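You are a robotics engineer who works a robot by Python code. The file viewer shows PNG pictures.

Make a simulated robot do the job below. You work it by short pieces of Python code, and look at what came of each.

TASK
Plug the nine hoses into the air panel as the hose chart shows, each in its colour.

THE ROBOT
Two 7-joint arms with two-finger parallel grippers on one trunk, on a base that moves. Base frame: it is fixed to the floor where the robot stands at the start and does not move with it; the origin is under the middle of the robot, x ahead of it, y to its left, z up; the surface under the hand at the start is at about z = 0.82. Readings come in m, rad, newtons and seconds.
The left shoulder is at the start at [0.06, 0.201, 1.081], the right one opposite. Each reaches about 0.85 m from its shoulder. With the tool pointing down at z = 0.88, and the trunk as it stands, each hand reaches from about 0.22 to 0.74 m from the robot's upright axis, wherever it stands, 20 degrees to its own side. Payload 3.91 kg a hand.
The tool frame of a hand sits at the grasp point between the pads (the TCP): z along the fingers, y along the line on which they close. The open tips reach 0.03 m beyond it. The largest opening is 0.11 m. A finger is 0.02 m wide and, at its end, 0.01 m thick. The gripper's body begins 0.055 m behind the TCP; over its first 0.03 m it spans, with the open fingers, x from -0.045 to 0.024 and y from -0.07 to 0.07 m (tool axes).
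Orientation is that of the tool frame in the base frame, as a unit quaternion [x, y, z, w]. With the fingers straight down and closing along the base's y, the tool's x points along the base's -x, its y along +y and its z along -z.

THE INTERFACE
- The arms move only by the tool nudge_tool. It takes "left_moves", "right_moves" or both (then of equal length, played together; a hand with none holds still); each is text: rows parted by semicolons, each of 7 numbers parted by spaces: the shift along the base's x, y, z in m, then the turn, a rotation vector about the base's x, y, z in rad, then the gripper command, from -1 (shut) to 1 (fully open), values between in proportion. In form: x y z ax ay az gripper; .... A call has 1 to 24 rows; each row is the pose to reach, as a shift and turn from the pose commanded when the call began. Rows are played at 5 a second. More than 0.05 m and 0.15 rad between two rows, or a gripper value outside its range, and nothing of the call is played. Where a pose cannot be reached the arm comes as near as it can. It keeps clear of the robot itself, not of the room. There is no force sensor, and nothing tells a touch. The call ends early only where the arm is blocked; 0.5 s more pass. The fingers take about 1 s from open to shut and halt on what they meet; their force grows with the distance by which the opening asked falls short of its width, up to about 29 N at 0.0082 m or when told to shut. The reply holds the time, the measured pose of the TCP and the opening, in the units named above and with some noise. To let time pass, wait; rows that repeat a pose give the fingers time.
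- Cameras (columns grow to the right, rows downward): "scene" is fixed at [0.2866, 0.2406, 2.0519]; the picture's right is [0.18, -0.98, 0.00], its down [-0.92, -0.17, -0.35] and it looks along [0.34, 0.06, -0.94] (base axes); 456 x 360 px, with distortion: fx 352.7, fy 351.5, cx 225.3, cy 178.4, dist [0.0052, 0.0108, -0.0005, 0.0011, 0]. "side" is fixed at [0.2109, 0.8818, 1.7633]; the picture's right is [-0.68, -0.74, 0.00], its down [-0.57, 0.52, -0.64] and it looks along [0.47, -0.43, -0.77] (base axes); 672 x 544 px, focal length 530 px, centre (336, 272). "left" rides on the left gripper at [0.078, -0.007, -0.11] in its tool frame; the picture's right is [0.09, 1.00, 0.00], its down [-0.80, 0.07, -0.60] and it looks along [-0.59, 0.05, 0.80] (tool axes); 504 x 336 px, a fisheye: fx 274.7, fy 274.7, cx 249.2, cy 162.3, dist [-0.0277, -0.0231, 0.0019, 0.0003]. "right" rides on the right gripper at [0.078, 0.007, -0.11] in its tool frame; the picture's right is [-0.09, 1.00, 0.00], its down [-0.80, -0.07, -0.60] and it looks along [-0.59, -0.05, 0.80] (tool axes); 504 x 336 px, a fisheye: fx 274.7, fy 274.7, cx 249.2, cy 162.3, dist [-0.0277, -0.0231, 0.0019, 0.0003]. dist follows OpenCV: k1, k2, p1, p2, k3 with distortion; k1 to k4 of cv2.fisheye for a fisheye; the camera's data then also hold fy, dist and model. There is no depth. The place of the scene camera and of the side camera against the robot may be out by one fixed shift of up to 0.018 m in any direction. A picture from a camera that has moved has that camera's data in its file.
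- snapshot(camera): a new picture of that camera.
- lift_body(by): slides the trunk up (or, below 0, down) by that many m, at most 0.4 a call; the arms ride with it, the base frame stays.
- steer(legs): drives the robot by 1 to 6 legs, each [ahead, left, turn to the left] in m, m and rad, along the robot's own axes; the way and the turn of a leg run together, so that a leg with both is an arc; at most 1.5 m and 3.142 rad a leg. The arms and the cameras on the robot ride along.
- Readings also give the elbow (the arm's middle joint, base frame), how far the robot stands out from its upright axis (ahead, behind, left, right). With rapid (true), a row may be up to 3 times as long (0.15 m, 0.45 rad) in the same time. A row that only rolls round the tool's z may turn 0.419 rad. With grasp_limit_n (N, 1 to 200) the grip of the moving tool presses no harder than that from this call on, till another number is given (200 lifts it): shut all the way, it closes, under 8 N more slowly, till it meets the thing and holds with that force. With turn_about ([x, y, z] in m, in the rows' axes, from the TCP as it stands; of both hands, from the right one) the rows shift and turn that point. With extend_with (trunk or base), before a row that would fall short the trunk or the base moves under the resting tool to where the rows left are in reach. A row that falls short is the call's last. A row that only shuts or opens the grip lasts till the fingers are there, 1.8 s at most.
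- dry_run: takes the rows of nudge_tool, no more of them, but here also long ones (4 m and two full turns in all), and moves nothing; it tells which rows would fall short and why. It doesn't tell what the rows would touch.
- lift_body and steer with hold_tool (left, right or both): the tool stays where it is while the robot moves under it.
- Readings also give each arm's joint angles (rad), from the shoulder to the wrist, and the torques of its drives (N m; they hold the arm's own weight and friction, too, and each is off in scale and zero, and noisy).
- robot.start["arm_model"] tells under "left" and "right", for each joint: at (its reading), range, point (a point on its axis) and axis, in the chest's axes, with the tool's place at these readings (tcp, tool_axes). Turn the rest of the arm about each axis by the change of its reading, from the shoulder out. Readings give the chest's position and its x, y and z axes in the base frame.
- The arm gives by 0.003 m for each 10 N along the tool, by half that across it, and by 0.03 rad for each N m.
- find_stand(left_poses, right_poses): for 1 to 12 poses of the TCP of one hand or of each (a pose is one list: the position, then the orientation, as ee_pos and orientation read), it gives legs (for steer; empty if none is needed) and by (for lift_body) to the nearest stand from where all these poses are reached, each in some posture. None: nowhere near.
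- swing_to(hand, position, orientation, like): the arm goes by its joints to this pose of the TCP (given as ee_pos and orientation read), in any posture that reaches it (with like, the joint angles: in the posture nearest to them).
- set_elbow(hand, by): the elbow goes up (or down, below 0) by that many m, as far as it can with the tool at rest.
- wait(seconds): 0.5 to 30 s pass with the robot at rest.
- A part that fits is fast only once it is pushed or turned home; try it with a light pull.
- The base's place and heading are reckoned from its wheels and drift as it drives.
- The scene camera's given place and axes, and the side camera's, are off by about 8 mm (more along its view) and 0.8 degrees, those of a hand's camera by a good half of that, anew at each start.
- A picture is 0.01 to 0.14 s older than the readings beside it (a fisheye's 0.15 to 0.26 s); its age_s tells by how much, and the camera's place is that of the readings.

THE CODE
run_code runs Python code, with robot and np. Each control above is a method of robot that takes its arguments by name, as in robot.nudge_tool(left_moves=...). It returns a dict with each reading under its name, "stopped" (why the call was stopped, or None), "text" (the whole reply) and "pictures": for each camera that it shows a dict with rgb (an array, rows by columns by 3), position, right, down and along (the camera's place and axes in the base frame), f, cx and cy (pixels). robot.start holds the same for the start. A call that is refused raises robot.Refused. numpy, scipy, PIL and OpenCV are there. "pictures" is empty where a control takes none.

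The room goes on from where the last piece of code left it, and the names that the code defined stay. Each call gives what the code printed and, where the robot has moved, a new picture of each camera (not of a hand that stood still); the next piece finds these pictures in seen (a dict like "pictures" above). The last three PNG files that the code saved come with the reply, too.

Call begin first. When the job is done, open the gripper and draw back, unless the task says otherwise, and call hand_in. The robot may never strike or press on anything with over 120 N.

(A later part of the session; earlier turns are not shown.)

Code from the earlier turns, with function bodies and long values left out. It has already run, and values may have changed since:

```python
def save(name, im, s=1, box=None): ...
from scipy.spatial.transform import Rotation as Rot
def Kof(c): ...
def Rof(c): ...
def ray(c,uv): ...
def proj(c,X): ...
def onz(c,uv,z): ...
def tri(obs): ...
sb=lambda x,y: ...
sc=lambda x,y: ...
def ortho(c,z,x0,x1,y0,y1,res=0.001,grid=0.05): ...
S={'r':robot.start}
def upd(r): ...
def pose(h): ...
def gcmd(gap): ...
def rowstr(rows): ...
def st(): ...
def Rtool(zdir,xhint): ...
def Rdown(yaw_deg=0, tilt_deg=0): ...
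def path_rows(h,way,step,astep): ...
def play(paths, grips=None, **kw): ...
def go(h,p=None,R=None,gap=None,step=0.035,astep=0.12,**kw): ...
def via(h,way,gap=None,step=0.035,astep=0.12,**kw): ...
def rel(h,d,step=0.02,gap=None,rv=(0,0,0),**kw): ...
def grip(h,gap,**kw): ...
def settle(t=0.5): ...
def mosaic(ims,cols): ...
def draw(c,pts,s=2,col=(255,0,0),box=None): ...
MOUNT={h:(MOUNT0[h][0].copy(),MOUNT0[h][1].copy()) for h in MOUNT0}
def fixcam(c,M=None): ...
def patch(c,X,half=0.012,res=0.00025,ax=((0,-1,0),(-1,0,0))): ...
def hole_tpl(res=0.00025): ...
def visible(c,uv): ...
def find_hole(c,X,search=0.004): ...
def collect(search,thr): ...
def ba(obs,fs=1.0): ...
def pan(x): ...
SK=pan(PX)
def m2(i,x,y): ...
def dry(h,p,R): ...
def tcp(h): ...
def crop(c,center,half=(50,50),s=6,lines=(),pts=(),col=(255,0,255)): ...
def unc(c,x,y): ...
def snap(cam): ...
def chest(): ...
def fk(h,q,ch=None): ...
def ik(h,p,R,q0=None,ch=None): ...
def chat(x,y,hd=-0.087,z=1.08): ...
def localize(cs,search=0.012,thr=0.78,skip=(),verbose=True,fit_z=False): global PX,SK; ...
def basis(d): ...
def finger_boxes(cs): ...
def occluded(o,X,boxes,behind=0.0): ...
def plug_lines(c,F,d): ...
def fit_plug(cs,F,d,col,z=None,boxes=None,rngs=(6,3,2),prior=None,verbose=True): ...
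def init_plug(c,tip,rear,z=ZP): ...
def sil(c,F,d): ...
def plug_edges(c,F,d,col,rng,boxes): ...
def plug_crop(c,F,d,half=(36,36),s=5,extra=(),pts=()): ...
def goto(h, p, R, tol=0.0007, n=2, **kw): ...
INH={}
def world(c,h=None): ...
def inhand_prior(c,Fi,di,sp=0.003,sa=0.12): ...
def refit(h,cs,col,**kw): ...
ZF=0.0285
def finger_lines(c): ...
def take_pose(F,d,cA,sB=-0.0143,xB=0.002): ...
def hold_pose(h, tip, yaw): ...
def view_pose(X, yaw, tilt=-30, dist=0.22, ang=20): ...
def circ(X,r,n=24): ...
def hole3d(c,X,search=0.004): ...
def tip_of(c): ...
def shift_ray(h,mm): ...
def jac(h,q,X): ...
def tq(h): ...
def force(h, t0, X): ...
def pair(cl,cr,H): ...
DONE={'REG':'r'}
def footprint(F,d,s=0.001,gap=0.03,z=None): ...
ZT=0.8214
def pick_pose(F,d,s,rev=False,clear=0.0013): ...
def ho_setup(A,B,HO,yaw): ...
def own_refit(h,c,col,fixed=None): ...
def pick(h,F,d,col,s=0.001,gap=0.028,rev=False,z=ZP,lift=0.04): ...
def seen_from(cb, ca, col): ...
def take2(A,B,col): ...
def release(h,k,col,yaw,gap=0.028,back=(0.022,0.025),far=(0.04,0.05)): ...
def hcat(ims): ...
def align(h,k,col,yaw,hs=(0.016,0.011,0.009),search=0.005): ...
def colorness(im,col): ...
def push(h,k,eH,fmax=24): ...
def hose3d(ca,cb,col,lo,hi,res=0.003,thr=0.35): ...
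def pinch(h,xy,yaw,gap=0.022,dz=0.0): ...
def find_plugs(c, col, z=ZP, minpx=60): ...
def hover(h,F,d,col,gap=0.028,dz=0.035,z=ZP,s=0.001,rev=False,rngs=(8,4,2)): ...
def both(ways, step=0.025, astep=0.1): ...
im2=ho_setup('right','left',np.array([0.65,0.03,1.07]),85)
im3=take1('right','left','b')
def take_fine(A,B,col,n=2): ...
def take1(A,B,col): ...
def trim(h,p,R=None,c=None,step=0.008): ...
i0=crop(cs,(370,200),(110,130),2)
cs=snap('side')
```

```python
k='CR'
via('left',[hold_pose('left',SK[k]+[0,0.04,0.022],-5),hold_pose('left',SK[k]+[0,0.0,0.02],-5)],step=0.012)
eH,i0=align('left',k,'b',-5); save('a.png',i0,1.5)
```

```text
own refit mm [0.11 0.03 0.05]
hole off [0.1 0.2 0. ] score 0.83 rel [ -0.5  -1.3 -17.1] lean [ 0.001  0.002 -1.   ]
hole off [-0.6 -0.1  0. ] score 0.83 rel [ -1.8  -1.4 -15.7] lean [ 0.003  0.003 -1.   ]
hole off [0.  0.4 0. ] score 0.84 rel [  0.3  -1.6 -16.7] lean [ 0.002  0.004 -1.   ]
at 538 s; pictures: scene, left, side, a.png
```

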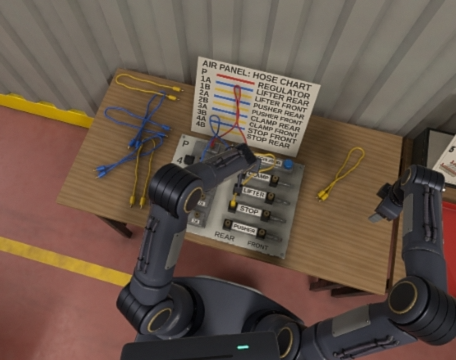

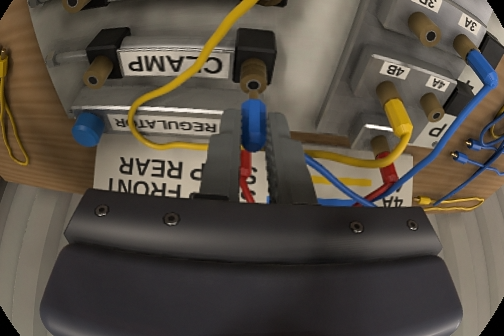

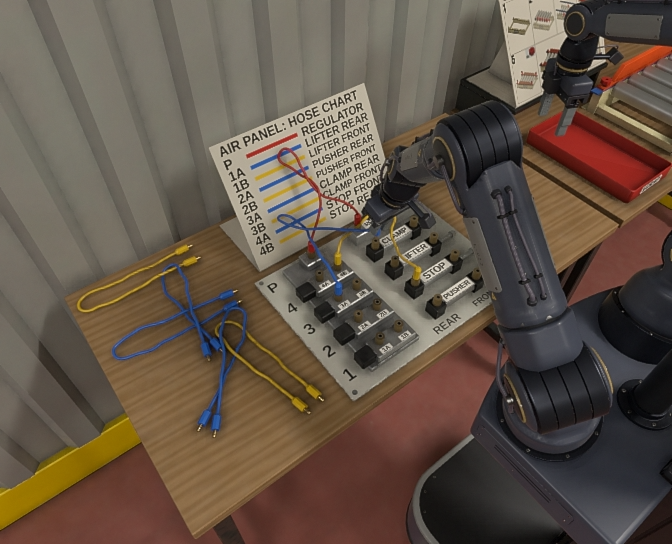

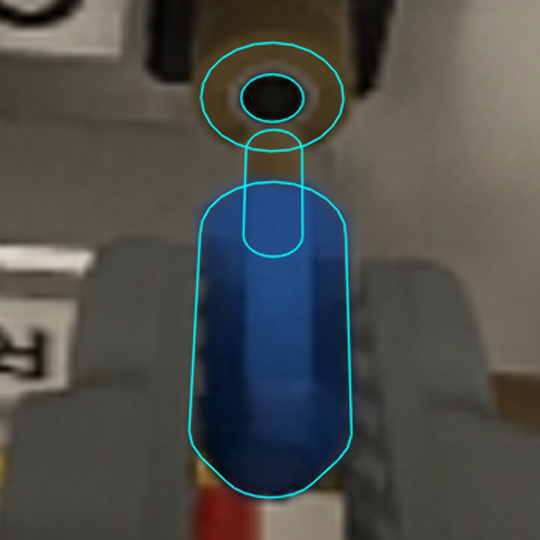

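```python
ok,i1=push('left',k,eH)
if ok:
    i2=release('left',k,'b',-5,back=(0.015,0.035),far=(0.025,0.07)); go('left',[0.58,0.50,1.12],Rdown(10,10))
    go('right',[0.74,-0.06,0.93],Rdown(-25,0),gap=0.10); settle(); cr=snap('right')
    save('a.png',hcat([i1,i2])); save('b.png',ortho(cr,0.826,0.66,0.86,-0.18,0.04,res=0.0003,grid=0.02))
else: save('a.png',i1)
```

```text
-4:-1.9/-4N -8:-5.0/-5N -14:-8.5/-12N -17:-12.8/-11N -20:-13.9/-14N -23:-13.9/-21N -26:-13.9/-25N lateral [ 6.9 -3.2]
eased [ 0.  -0.4 -3.4] seat depth -13.9 OK
at 554 s; pictures: scene, right, left, side, a.png, b.png
```

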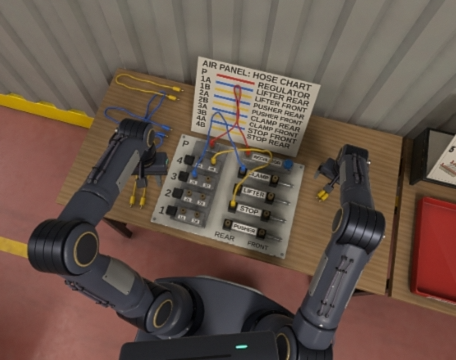

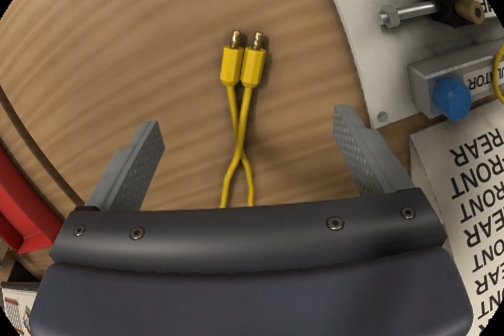

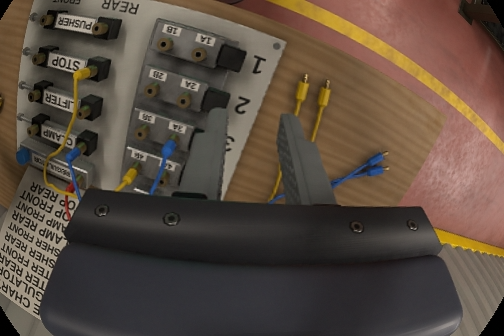

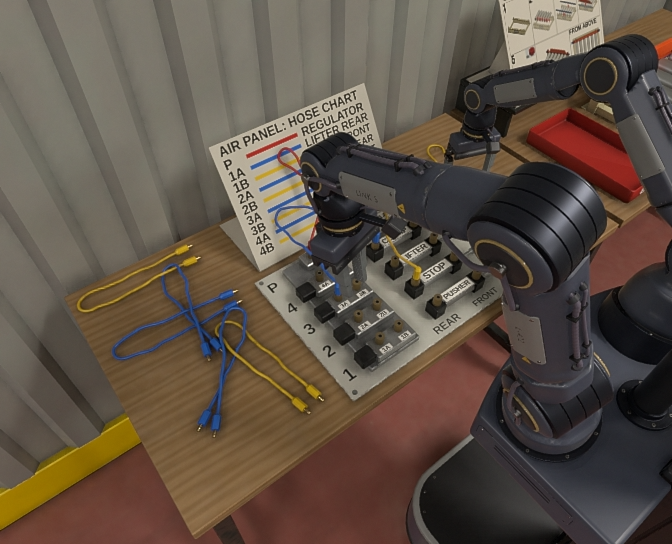

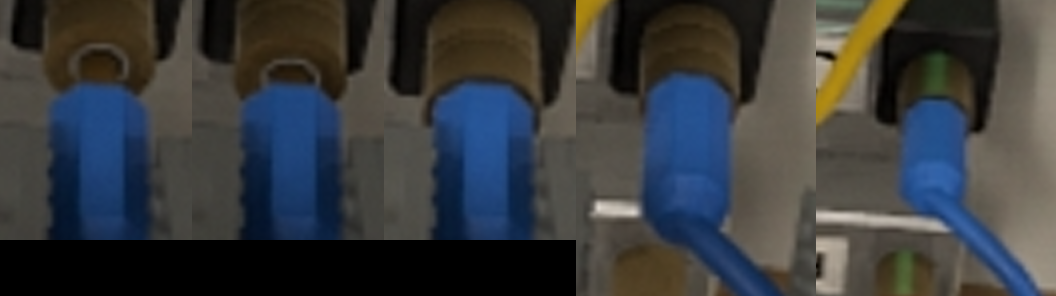

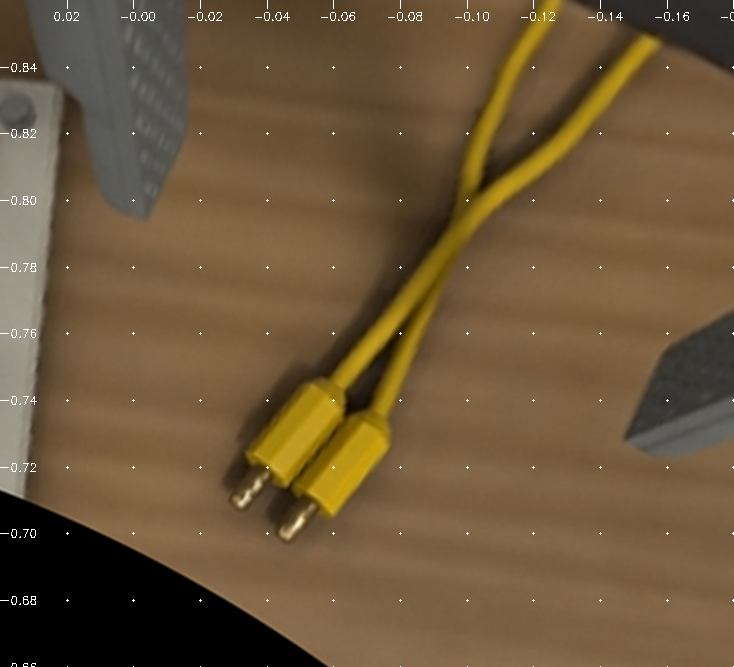

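```python
def pinch(h,xy,yaw,gap=0.022,dz=0.0):
    R=Rdown(yaw,0); zt=ZT+ZF+0.001+dz
    go(h,[xy[0],xy[1],zt+0.02],R,gap=gap); grip(h,gap); settle(); c=snap(h); t0=tq(h)
    X=np.array([xy[0],xy[1],ZT]); im=crop(c,proj(c,X),(50,45),3,footprint(X,R.apply([1,0,0]),0,gap),col=(0,255,255))
    c=trim(h,[xy[0],xy[1],zt],R,c,step=0.006); print(c['Tp'],force(h,t0,c['Tp']).round(1),'gap',grip(h,0.001)); return im
im=pinch('right',(0.826,-0.137),-38,gap=0.014)
rel('right',[0,0,0.012]); rel('right',[-0.035,0.04,0],step=0.01,rv=[0,0,-0.15]); rel('right',[0,0,-0.004]); grip('right',0.016); rel('right',[0,0,0.04])
go('right',[0.72,-0.04,0.93],Rdown(-30,0),gap=0.10); settle(); cr=snap('right'); PLs=find_plugs(cr,'y')
save('a.png',hcat([im,ortho(cr,0.826,0.64,0.84,-0.16,0.06,res=0.0004,grid=0.02)]))
```

```text
[ 0.8248 -0.137   0.8513] [-0.1  0.1  0.6] gap 0.0052
blob [ 0.7173 -0.0288  0.8288] [-0.82  0.57 -0.  ] 77 hose 1.00/1.00
blob [0.69   0.0027 0.8288] [-0.72  0.69  0.  ] 593 hose 1.00/0.00
blob [ 0.6826 -0.0391  0.8288] [-0.94 -0.34 -0.  ] 579 hose 1.00/0.01
at 565 s; pictures: scene, right, side, a.png
```

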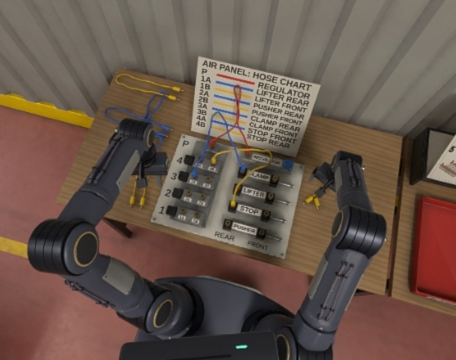

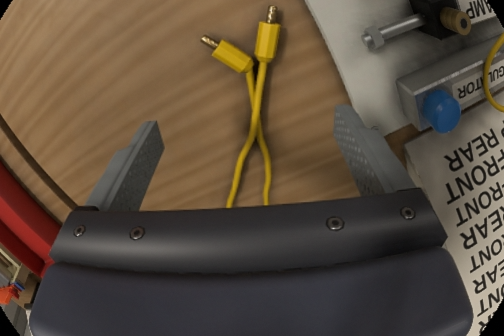

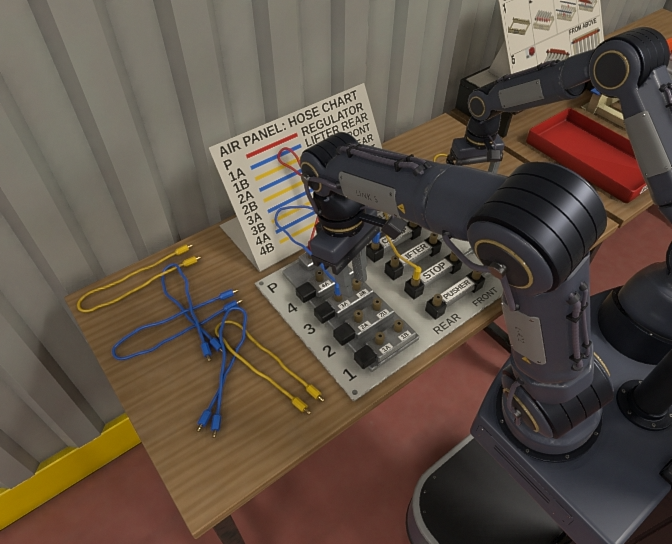

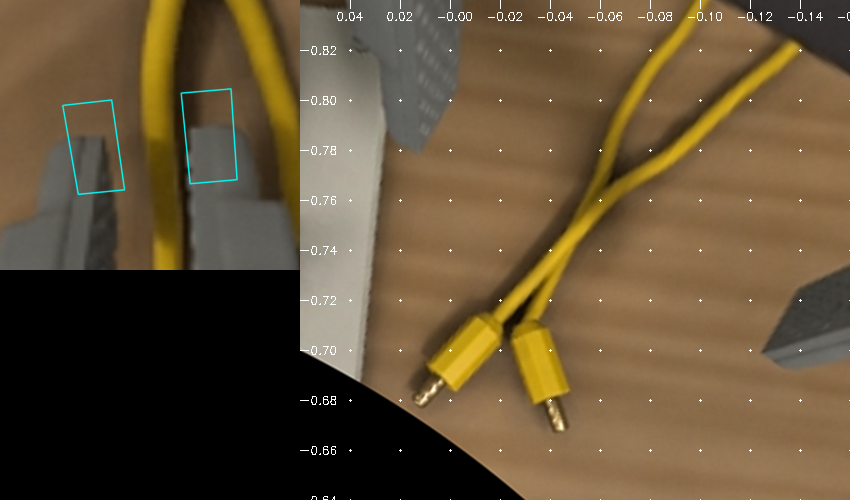

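```python
F,d,i0=hover('right',*PLs[1],'y',gap=0.026); im=pick('right',F,d,'y',gap=0.026)
go('right',[0.66,-0.04,0.98],Rdown(10),step=0.025)
im2=ho_setup('right','left',np.array([0.63,-0.05,1.04]),85)
im3=take1('right','left','y')
save('a.png',hcat([i0,im[:,720:],im3])); st()
```

```text
plug F [0.6897 0.0017 0.8288] d [-0.731  0.682  0.   ] edges [34] rms 0.14 bias 0.96
plug F [0.6894 0.0029 0.8288] d [-0.723  0.691 -0.   ] edges [30] rms 0.32 bias 0.79
err mm [-0.3  0.  -1.2] force [-0.1 -0.   0.4]
own refit mm [ 0.3  -0.68  0.  ]
gap 0.0146 in hand [-0.0007 -0.0007  0.0214]
seen shift mm [-0.   0.2  1.5]
B off mm [3.1 2.  6.3]
seen shift mm [-0.   0.9  0.1]
B off mm [-0.2  0.  -1. ]
in B [ 6.2425  0.     41.7479]
left [ 0.6325 -0.0083  1.0471] z [-0.086 -0.948 -0.306] x [-0.018 -0.306  0.952] gap 0.0316 q [-0.3   1.02  0.2   1.52  1.31  0.69  0.84]
right [ 0.6301 -0.0517  1.0624] z [-0.004 -0.001 -1.   ] x [-0.09  -0.996  0.002] gap 0.0145 q [ 0.    0.45  0.04  1.61 -0.42  1.13 -1.35]
t 586.4 base [0.1707, 0.2403, -0.088] chest [0.1726, 0.2378, 1.1189]
at 586 s; pictures: scene, right, left, side, a.png
```

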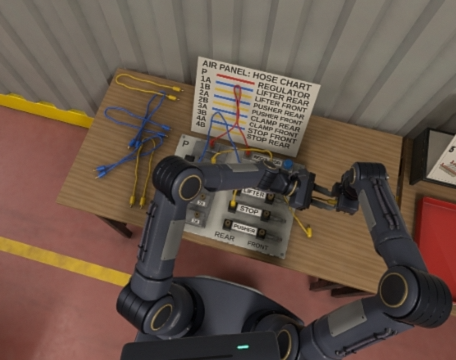

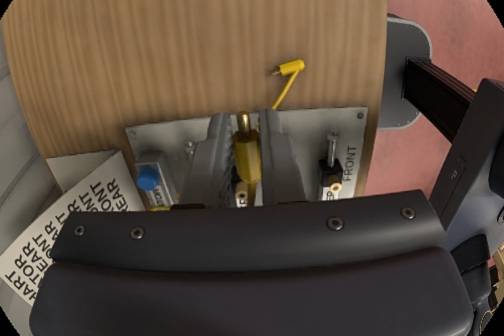

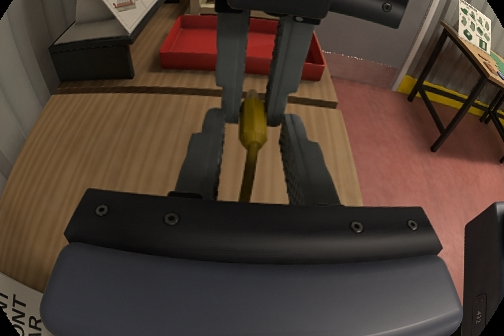

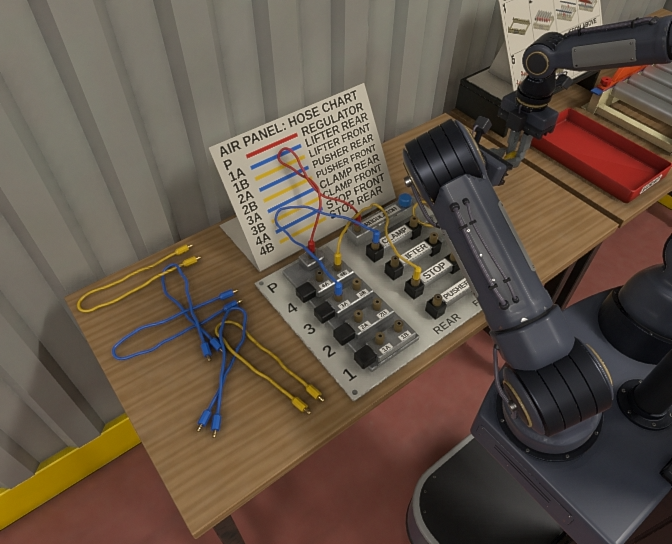

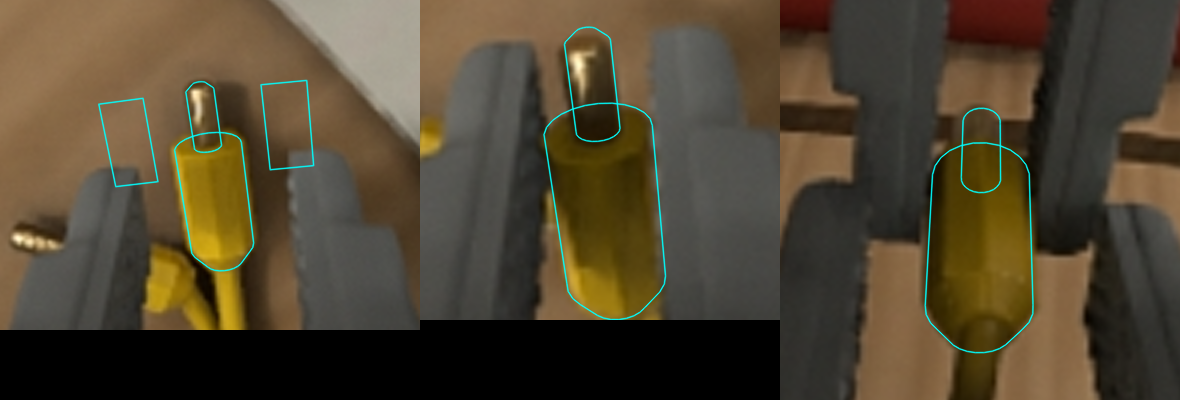

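```python
im=take2('right','left','y'); shift_ray('left',-0.4)
via('left',[hold_pose('left',[0.62,0.15,1.07],10)],step=0.025,astep=0.1)
go('right',[0.60,-0.10,0.98],Rdown(70,0),gap=0.09); settle(); cr=snap('right')
PLs=find_plugs(cr,'y'); save('a.png',hcat([im,cr['rgb'][:200,100:400].repeat(2,0).repeat(2,1)]))
```

```text
gap 0.0146
own refit mm [0.34 0.06 0.16]
(array([0.0066, 0.0001, 0.0419]), array([0.3115, 0.    , 0.9503]))
blob [0.5974 0.0175 0.8288] [-0.12 -0.99  0.  ] 538 hose 0.81/0.14
at 599 s; pictures: scene, right, left, side, a.png
```

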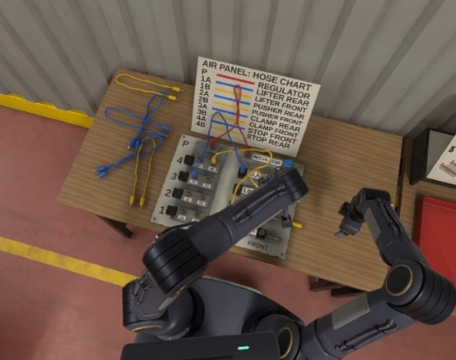

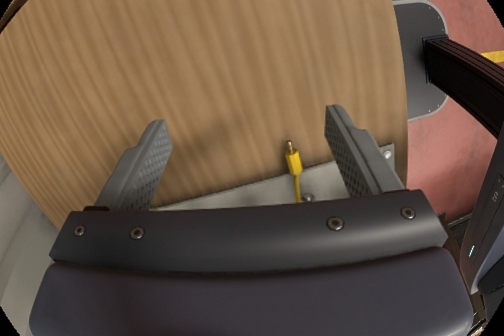

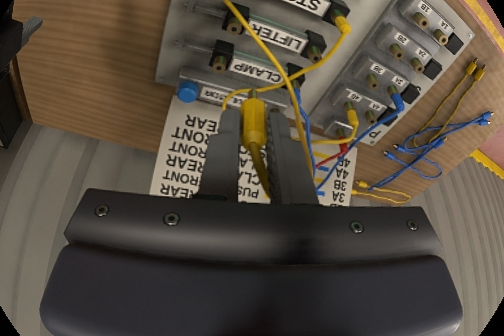

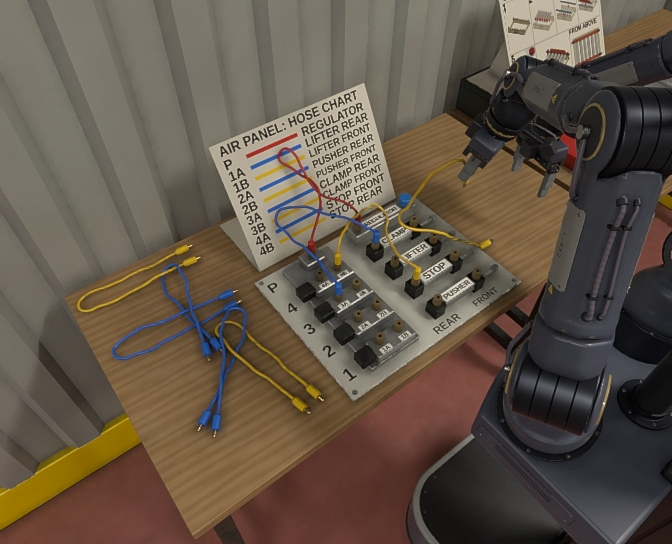

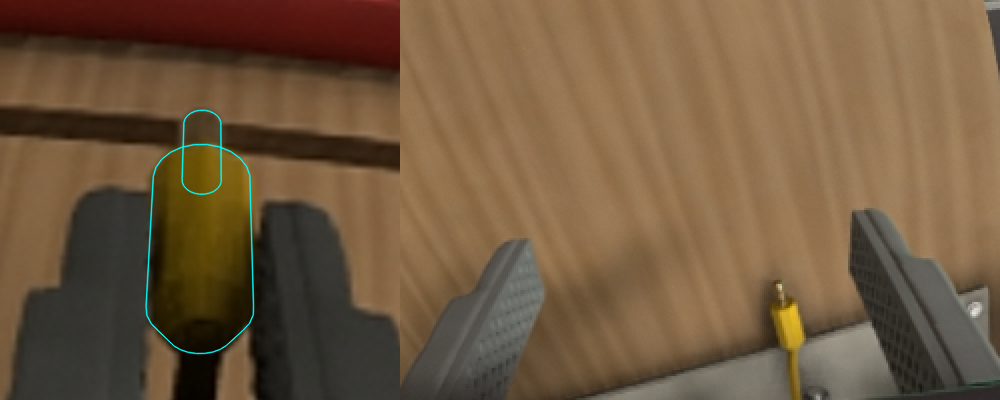

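```python
go('left',*hold_pose('left',[0.63,0.20,1.06],5),step=0.02)
settle(); cr=snap('right'); PLs=find_plugs(cr,'y')
F,d,i0=hover('right',*PLs[0],'y'); settle(); cr=snap('right'); cl=snap('left'); cs=snap('side')
save('a.png',hcat([plug_crop(cr,F,d,(50,50),4,footprint(F,d,0.001,0.028)),plug_crop(cs,F,d,(20,20),10)]))
```

```text
blob [0.5988 0.0172 0.8288] [-0.07 -1.    0.  ] 598 hose 0.82/0.16
plug F [0.5995 0.0146 0.8288] d [-0.102 -0.995  0.   ] edges [34] rms 0.13 bias 0.35
at 605 s; pictures: scene, right, left, side, a.png
```

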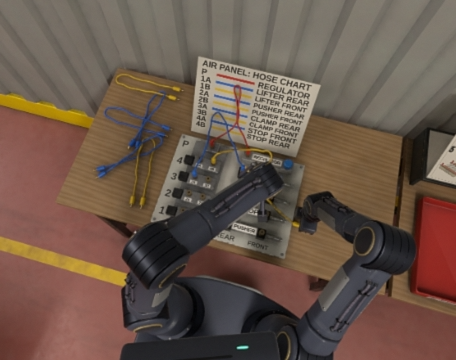

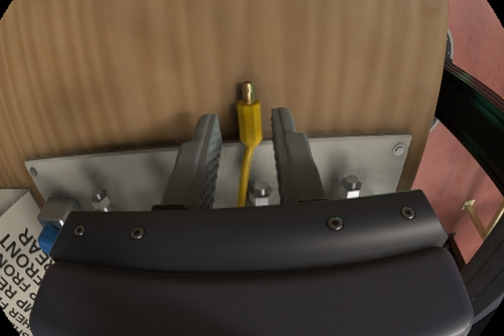

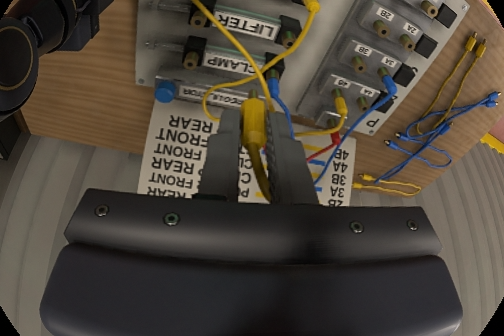

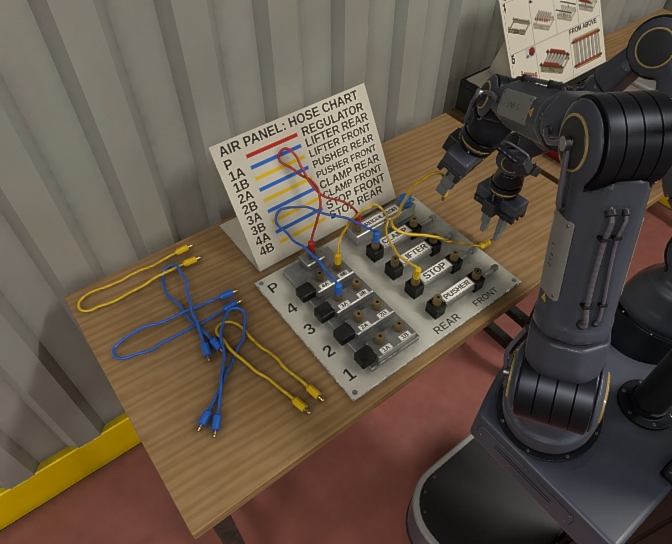

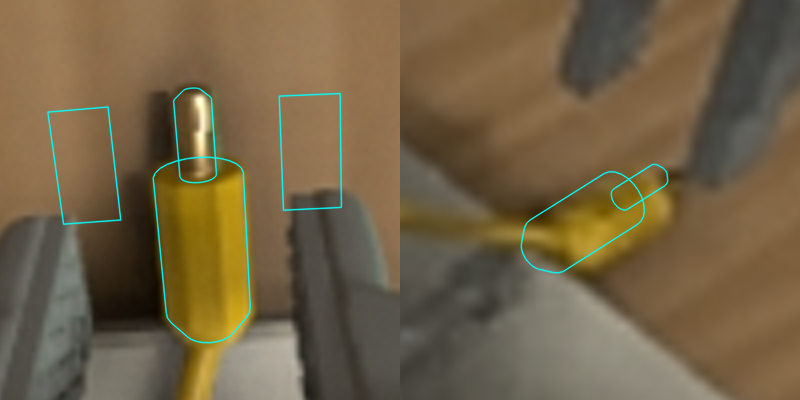

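```python
im=pick('right',F,d,'y'); k='3B'
both([{'left':hold_pose('left',[0.63,0.24,1.12],0),'right':([0.60,-0.04,1.0],Rdown(85))},
      {'left':hold_pose('left',[0.64,0.35,1.08],-5),'right':([0.62,-0.03,1.13],Rdown(85))},
      {'left':hold_pose('left',SK[k]+[-0.01,0,0.045],-5),'right':([0.65,0.01,1.12],Rdown(85))}])
eH,i0=align('left',k,'y',-5); save('a.png',hcat([im[:,720:],i0]))
```

```text
plug F [0.5973 0.0134 0.8288] d [-0.105 -0.994  0.   ] edges [33] rms 0.24 bias 0.25
err mm [-0.8 -0.5  0.3] force [ 0.1 -0.1  0.2]
own refit mm [ 0.64 -1.5   0.  ]
gap 0.0135 in hand [-0.0004 -0.0015  0.0227]
own refit mm [ 0.17 -0.11  0.09]
hole off [ 1.1 -2.1  0. ] score 0.84 rel [  0.9  -1.9 -15.1] lean [ 0.004  0.001 -1.   ]
hole off [-1.2 -0.6  0. ] score 0.83 rel [ -0.4  -2.4 -14.8] lean [ 0.004  0.001 -1.   ]
hole off [-0.9 -0.3  0. ] score 0.83 rel [ -1.6  -2.3 -14.3] lean [ 0.005  0.001 -1.   ]
at 627 s; pictures: scene, right, left, side, a.png
```

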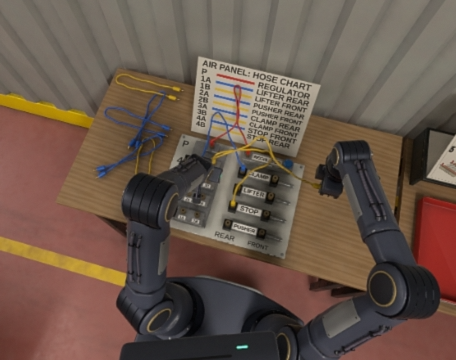

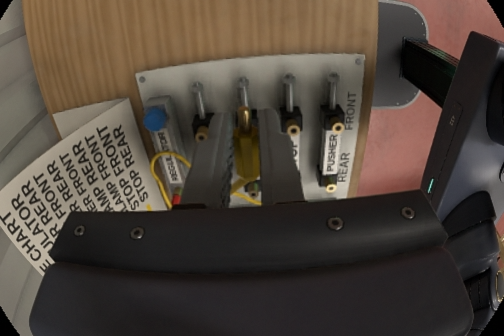

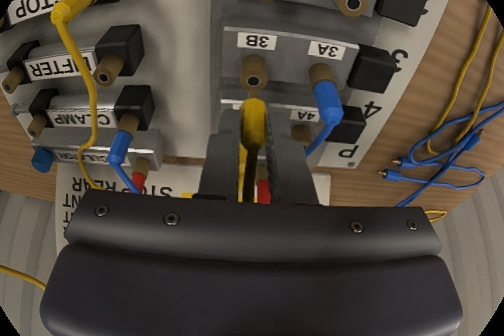

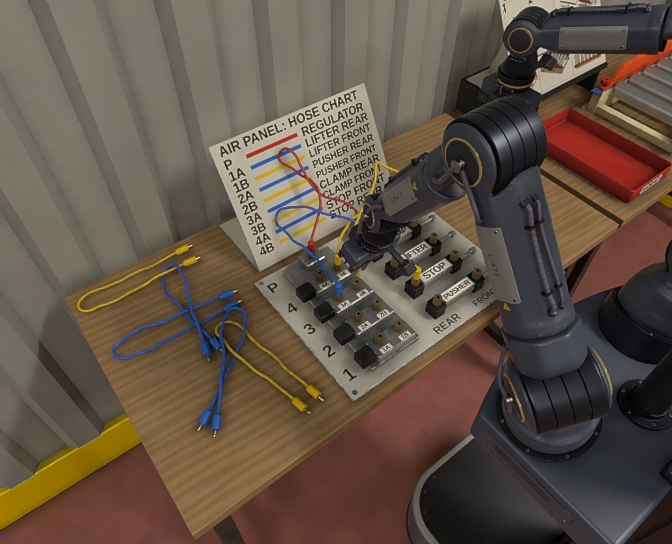

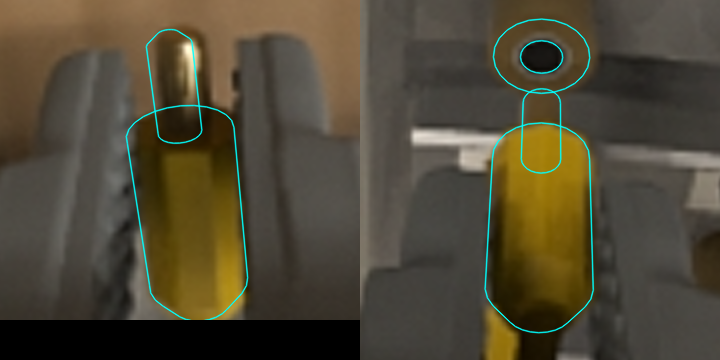

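```python
def posture(h,q0=None):
    p,R=pose(h); q=np.array(S['r'][h+'_joint angles']); q1=q.copy(); q1[2]=0.15; q1[0]+=0.6*(0.15-q[2])
    for i in range(3): q1,e1,e2=ik(h,p,R,q1); q1[2]=0.15
    q1,e1,e2=ik(h,p,R,q1)
    if abs(q[2]-0.15)>0.45 and e1<0.001 and np.abs(q1-q).max()<1.6:
        upd(robot.swing_to(hand=h,position=list(p),orientation=list(R.as_quat()),like=list(q1))); print('posture',h,S['r'][h+'_joint angles'])
ok,i1=push('left',k,eH)
if ok:
    i2=release('left',k,'y',-5); go('left',[0.58,0.38,1.11],Rdown(10,10)); posture('left')
    INH['right'][0][1]=-0.0006
    im2=ho_setup('right','left',np.array([0.63,0.0,1.07]),85); im3=take1('right','left','y')
    save('a.png',hcat([i1,i2])); save('b.png',hcat([im2,im3])); st()
else: save('a.png',i1)
```

```text
-4:-2.3/-3N -8:-5.4/-7N -14:-9.5/-8N -17:-11.1/-14N -20:-14.9/-12N -23:-15.3/-16N -26:-15.5/-26N lateral [ 4.9 -2.8]
eased [-2.1 -1.2 -0.9] seat depth -15.4 OK
posture left [-0.105, 0.302, 0.133, 1.765, -0.304, 1.332, 0.644]
seen shift mm [-0.   1.6  1.3]
B off mm [-0.4  2.8  6.3]
seen shift mm [-0.   3.2  0.4]
B off mm [ 0.5 -0.   1.4]
in B [ 7.5095  0.     43.6214]
left [0.6327 0.0457 1.0754] z [-0.086 -0.947 -0.309] x [-0.027 -0.308  0.951] gap 0.0315 q [-0.07  0.92  0.41  1.64  1.09  0.62  0.94]
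right [0.6288 0.0002 1.093 ] z [-0.003 -0.006 -1.   ] x [-0.089 -0.996  0.006] gap 0.0135 q [-0.11  0.44  0.07  1.6  -0.41  1.2  -1.23]
t 652.5 base [0.1707, 0.2403, -0.088] chest [0.1721, 0.2383, 1.1193]
at 652 s; pictures: scene, right, left, side, a.png, b.png
```

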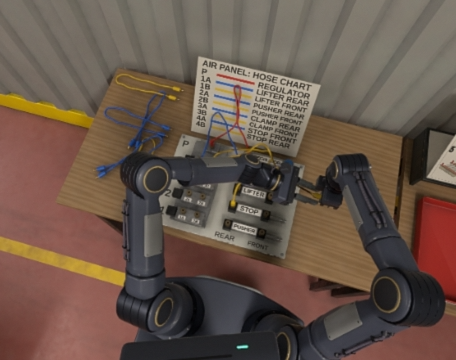

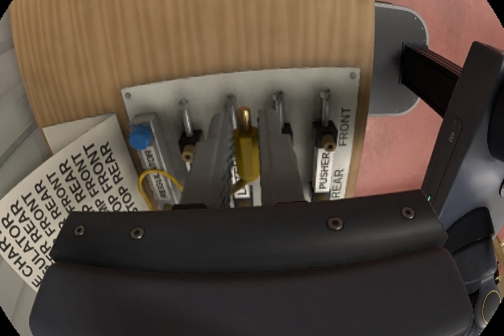

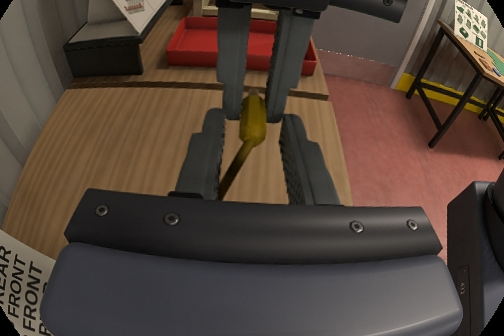

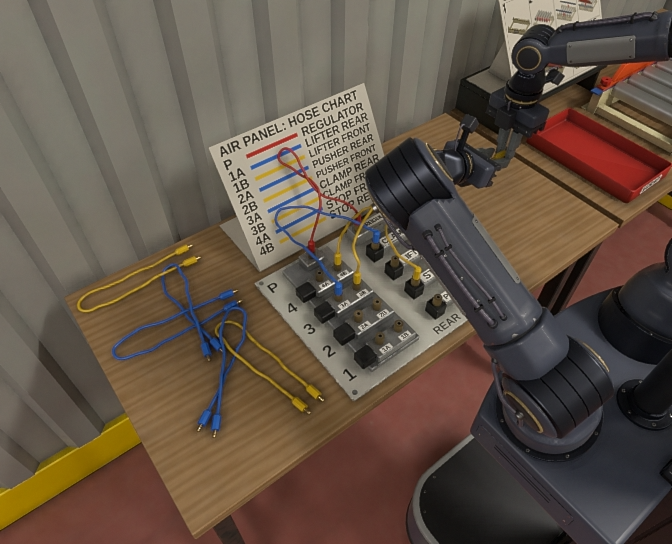

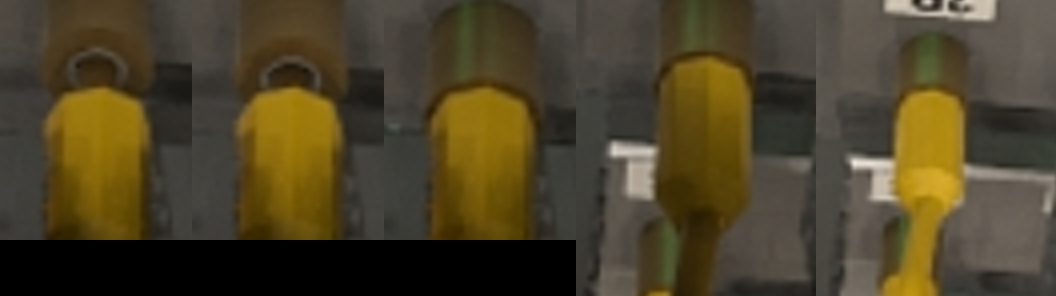

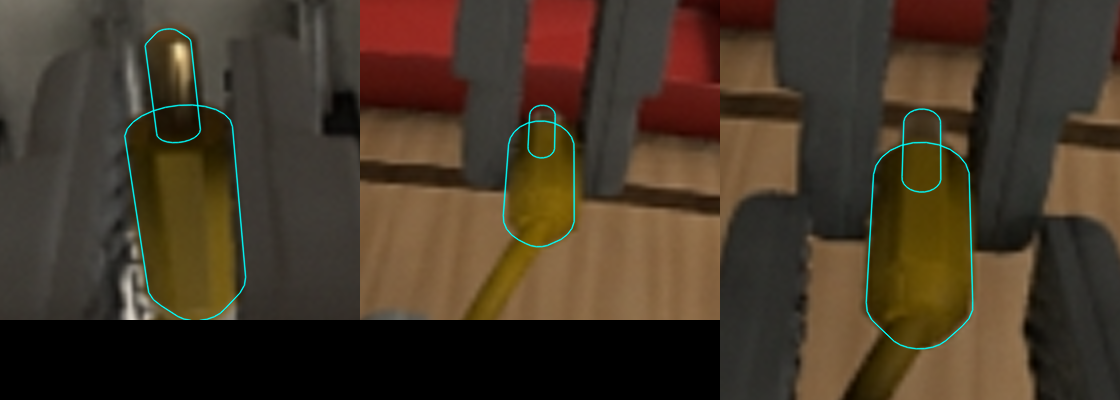

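```python
im=take2('right','left','y'); shift_ray('left',-0.4); k='CF'
go('right',[0.58,-0.20,1.10],Rdown(40))
via('left',[hold_pose('left',[0.70,0.12,1.08],10),hold_pose('left',SK[k]+[0.0,-0.01,0.10],0),hold_pose('left',SK[k]+[0,-0.005,0.03],0)],step=0.025,astep=0.1)
eH,i0=align('left',k,'y',0); save('a.png',hcat([im,i0]))
```

```text
gap 0.0137
own refit mm [-0.06  0.41 -0.05]
(array([0.0075, 0.0004, 0.0436]), array([0.3136, 0.    , 0.9495]))
own refit mm [ 0.17 -0.05  0.08]
hole off [ 1.2 -0.4  0. ] score 0.84 rel [  2.7  -1.9 -18.3] lean [ 0.002  0.006 -1.   ]
hole off [-0.5 -0.8  0. ] score 0.82 rel [  1.9  -2.1 -16.3] lean [ 0.002  0.004 -1.   ]
hole off [-0.5 -0.8  0. ] score 0.82 rel [  1.6  -2.2 -17.2] lean [ 0.002  0.004 -1.   ]
at 669 s; pictures: scene, right, left, side, a.png
```

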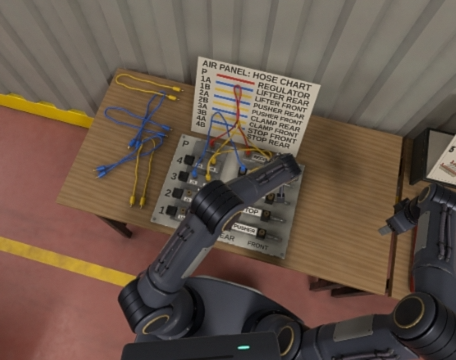

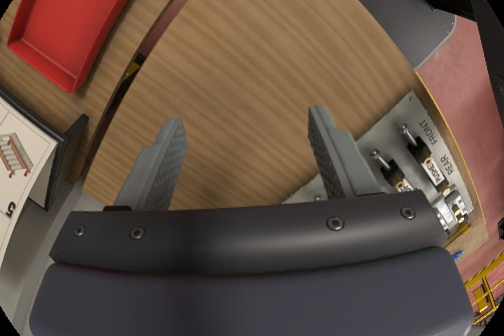

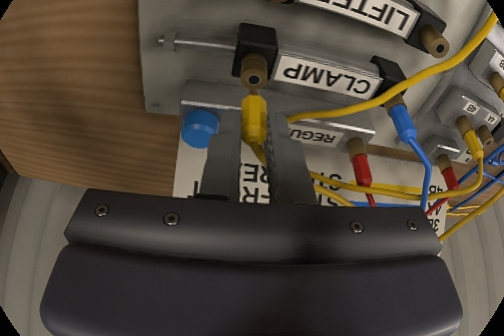

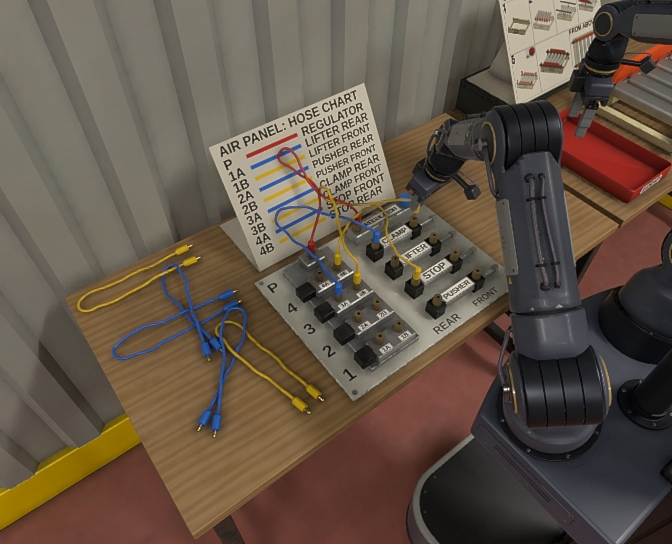

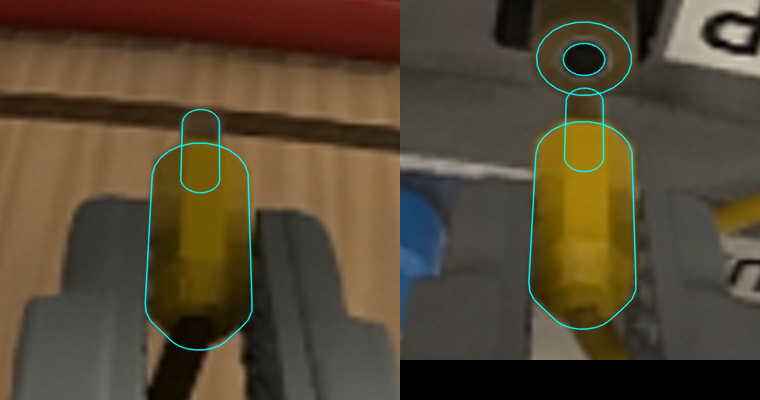

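```python
ok,i1=push('left',k,eH)
if ok:
    i2=release('left',k,'y',0); via('left',[([0.58,0.20,1.12],Rdown(0,0)),([0.54,0.58,1.12],Rdown(-5,0))],gap=0.10); posture('left')
    go('right',[0.50,-0.05,1.12],Rdown(-5,0)); posture('right')
    upd(robot.steer(legs=[[0.0,0.21,0.0]])); settle(1); st()
    save('a.png',hcat([i1,i2]))
else: save('a.png',i1)
```

```text
-4:-2.5/-3N -8:-5.2/-6N -14:-9.8/-10N -17:-10.2/-13N -20:-15.1/-11N -23:-14.5/-16N -26:-15.0/-21N -29:-14.6/-27N lateral [ 3.3 -4.9]
eased [-2.1 -1.  -3.1] seat depth -14.8 OK
posture left [0.162, -0.024, -0.166, 1.868, -0.36, 1.204, -0.209]
left [0.5631 0.797  1.1196] z [-0.004  0.002 -1.   ] x [-0.996  0.09   0.004] gap 0.0996 q [ 0.16 -0.02 -0.17  1.86 -0.36  1.21 -0.21]
right [0.5193 0.1615 1.1209] z [-0.002 -0.004 -1.   ] x [-0.996  0.088  0.002] gap 0.0697 q [-0.14  0.02 -0.08  1.96 -0.38  1.21  0.2 ]
t 689.5 base [0.1937, 0.4528, -0.095] chest [0.1927, 0.4531, 1.1194]
at 690 s; pictures: scene, right, left, side, a.png
```

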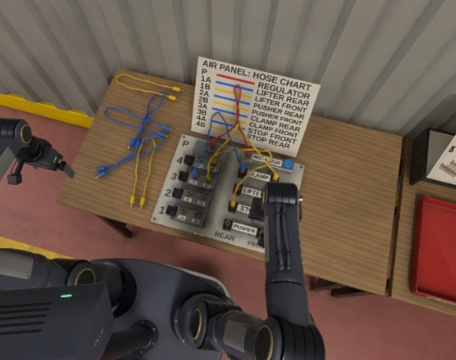

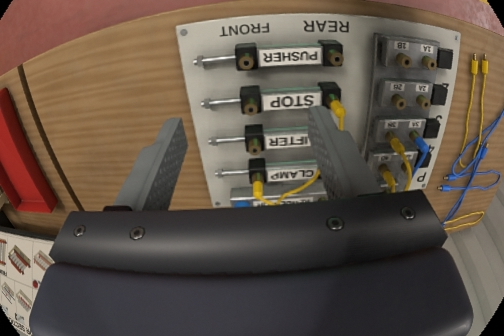

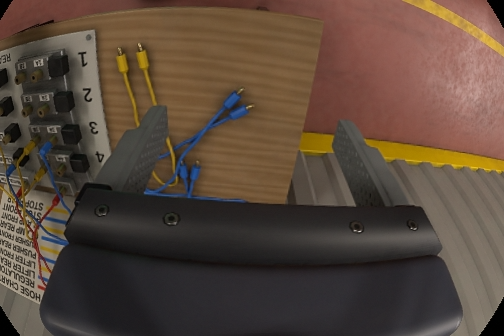

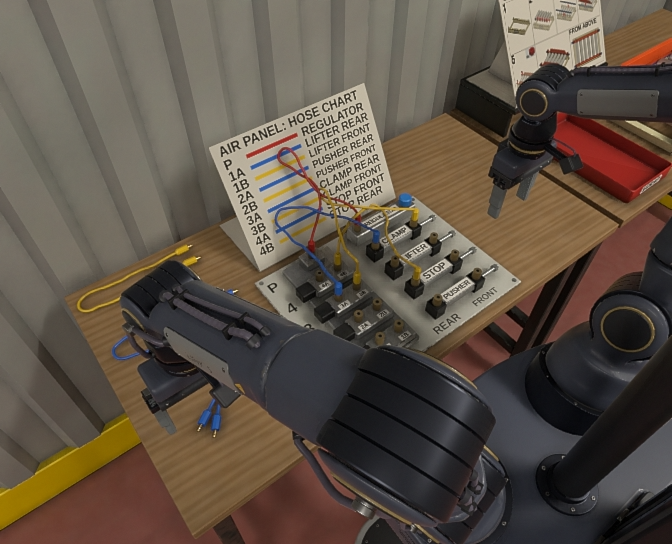

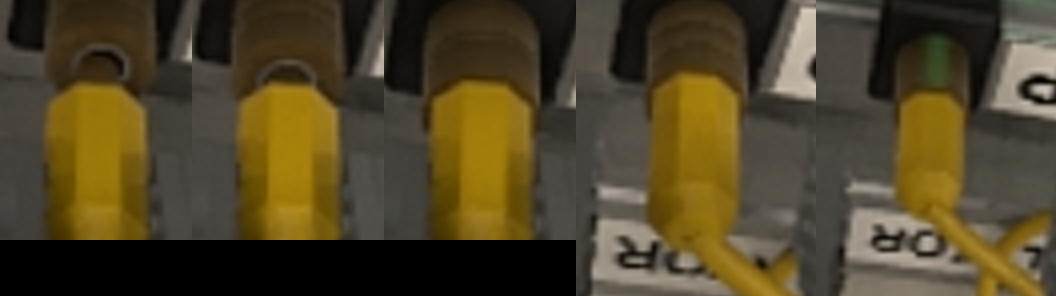

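```python
go('right',[0.56,0.30,1.06],Rdown(-5,0)); settle(); c=snap('right'); localize([c],skip=DONE)
go('right',[0.52,0.18,1.12],Rdown(-5,0))
SV=[]
for p,t in(([0.70,0.68,0.98],0),([0.82,0.66,0.97],10),([0.90,0.66,0.99],-5)):
    go('left',p,Rdown(-5,t),gap=0.11); settle(); SV.append(snap('left'))
save('a.png',ortho(SV[0],0.826,0.53,0.83,0.53,0.85,res=0.0004,grid=0.02))
save('b.png',ortho(SV[1],0.826,0.70,0.92,0.53,0.80,res=0.0003,grid=0.02))
save('c.png',ortho(SV[2],0.826,0.83,1.13,0.51,0.87,res=0.0004,grid=0.02))
```

```text
off target right [-0.0018  0.0049 -0.0005] 0.007
holes 6 shift [0.0012 0.0035 0.0001 0.003 ] med res 0.14
holes 6 shift [-0. -0. -0.  0.] med res 0.14
off target right [ 0.0001 -0.0051 -0.0014] 0.003
at 700 s; pictures: scene, right, left, side, a.png, b.png, c.png
```

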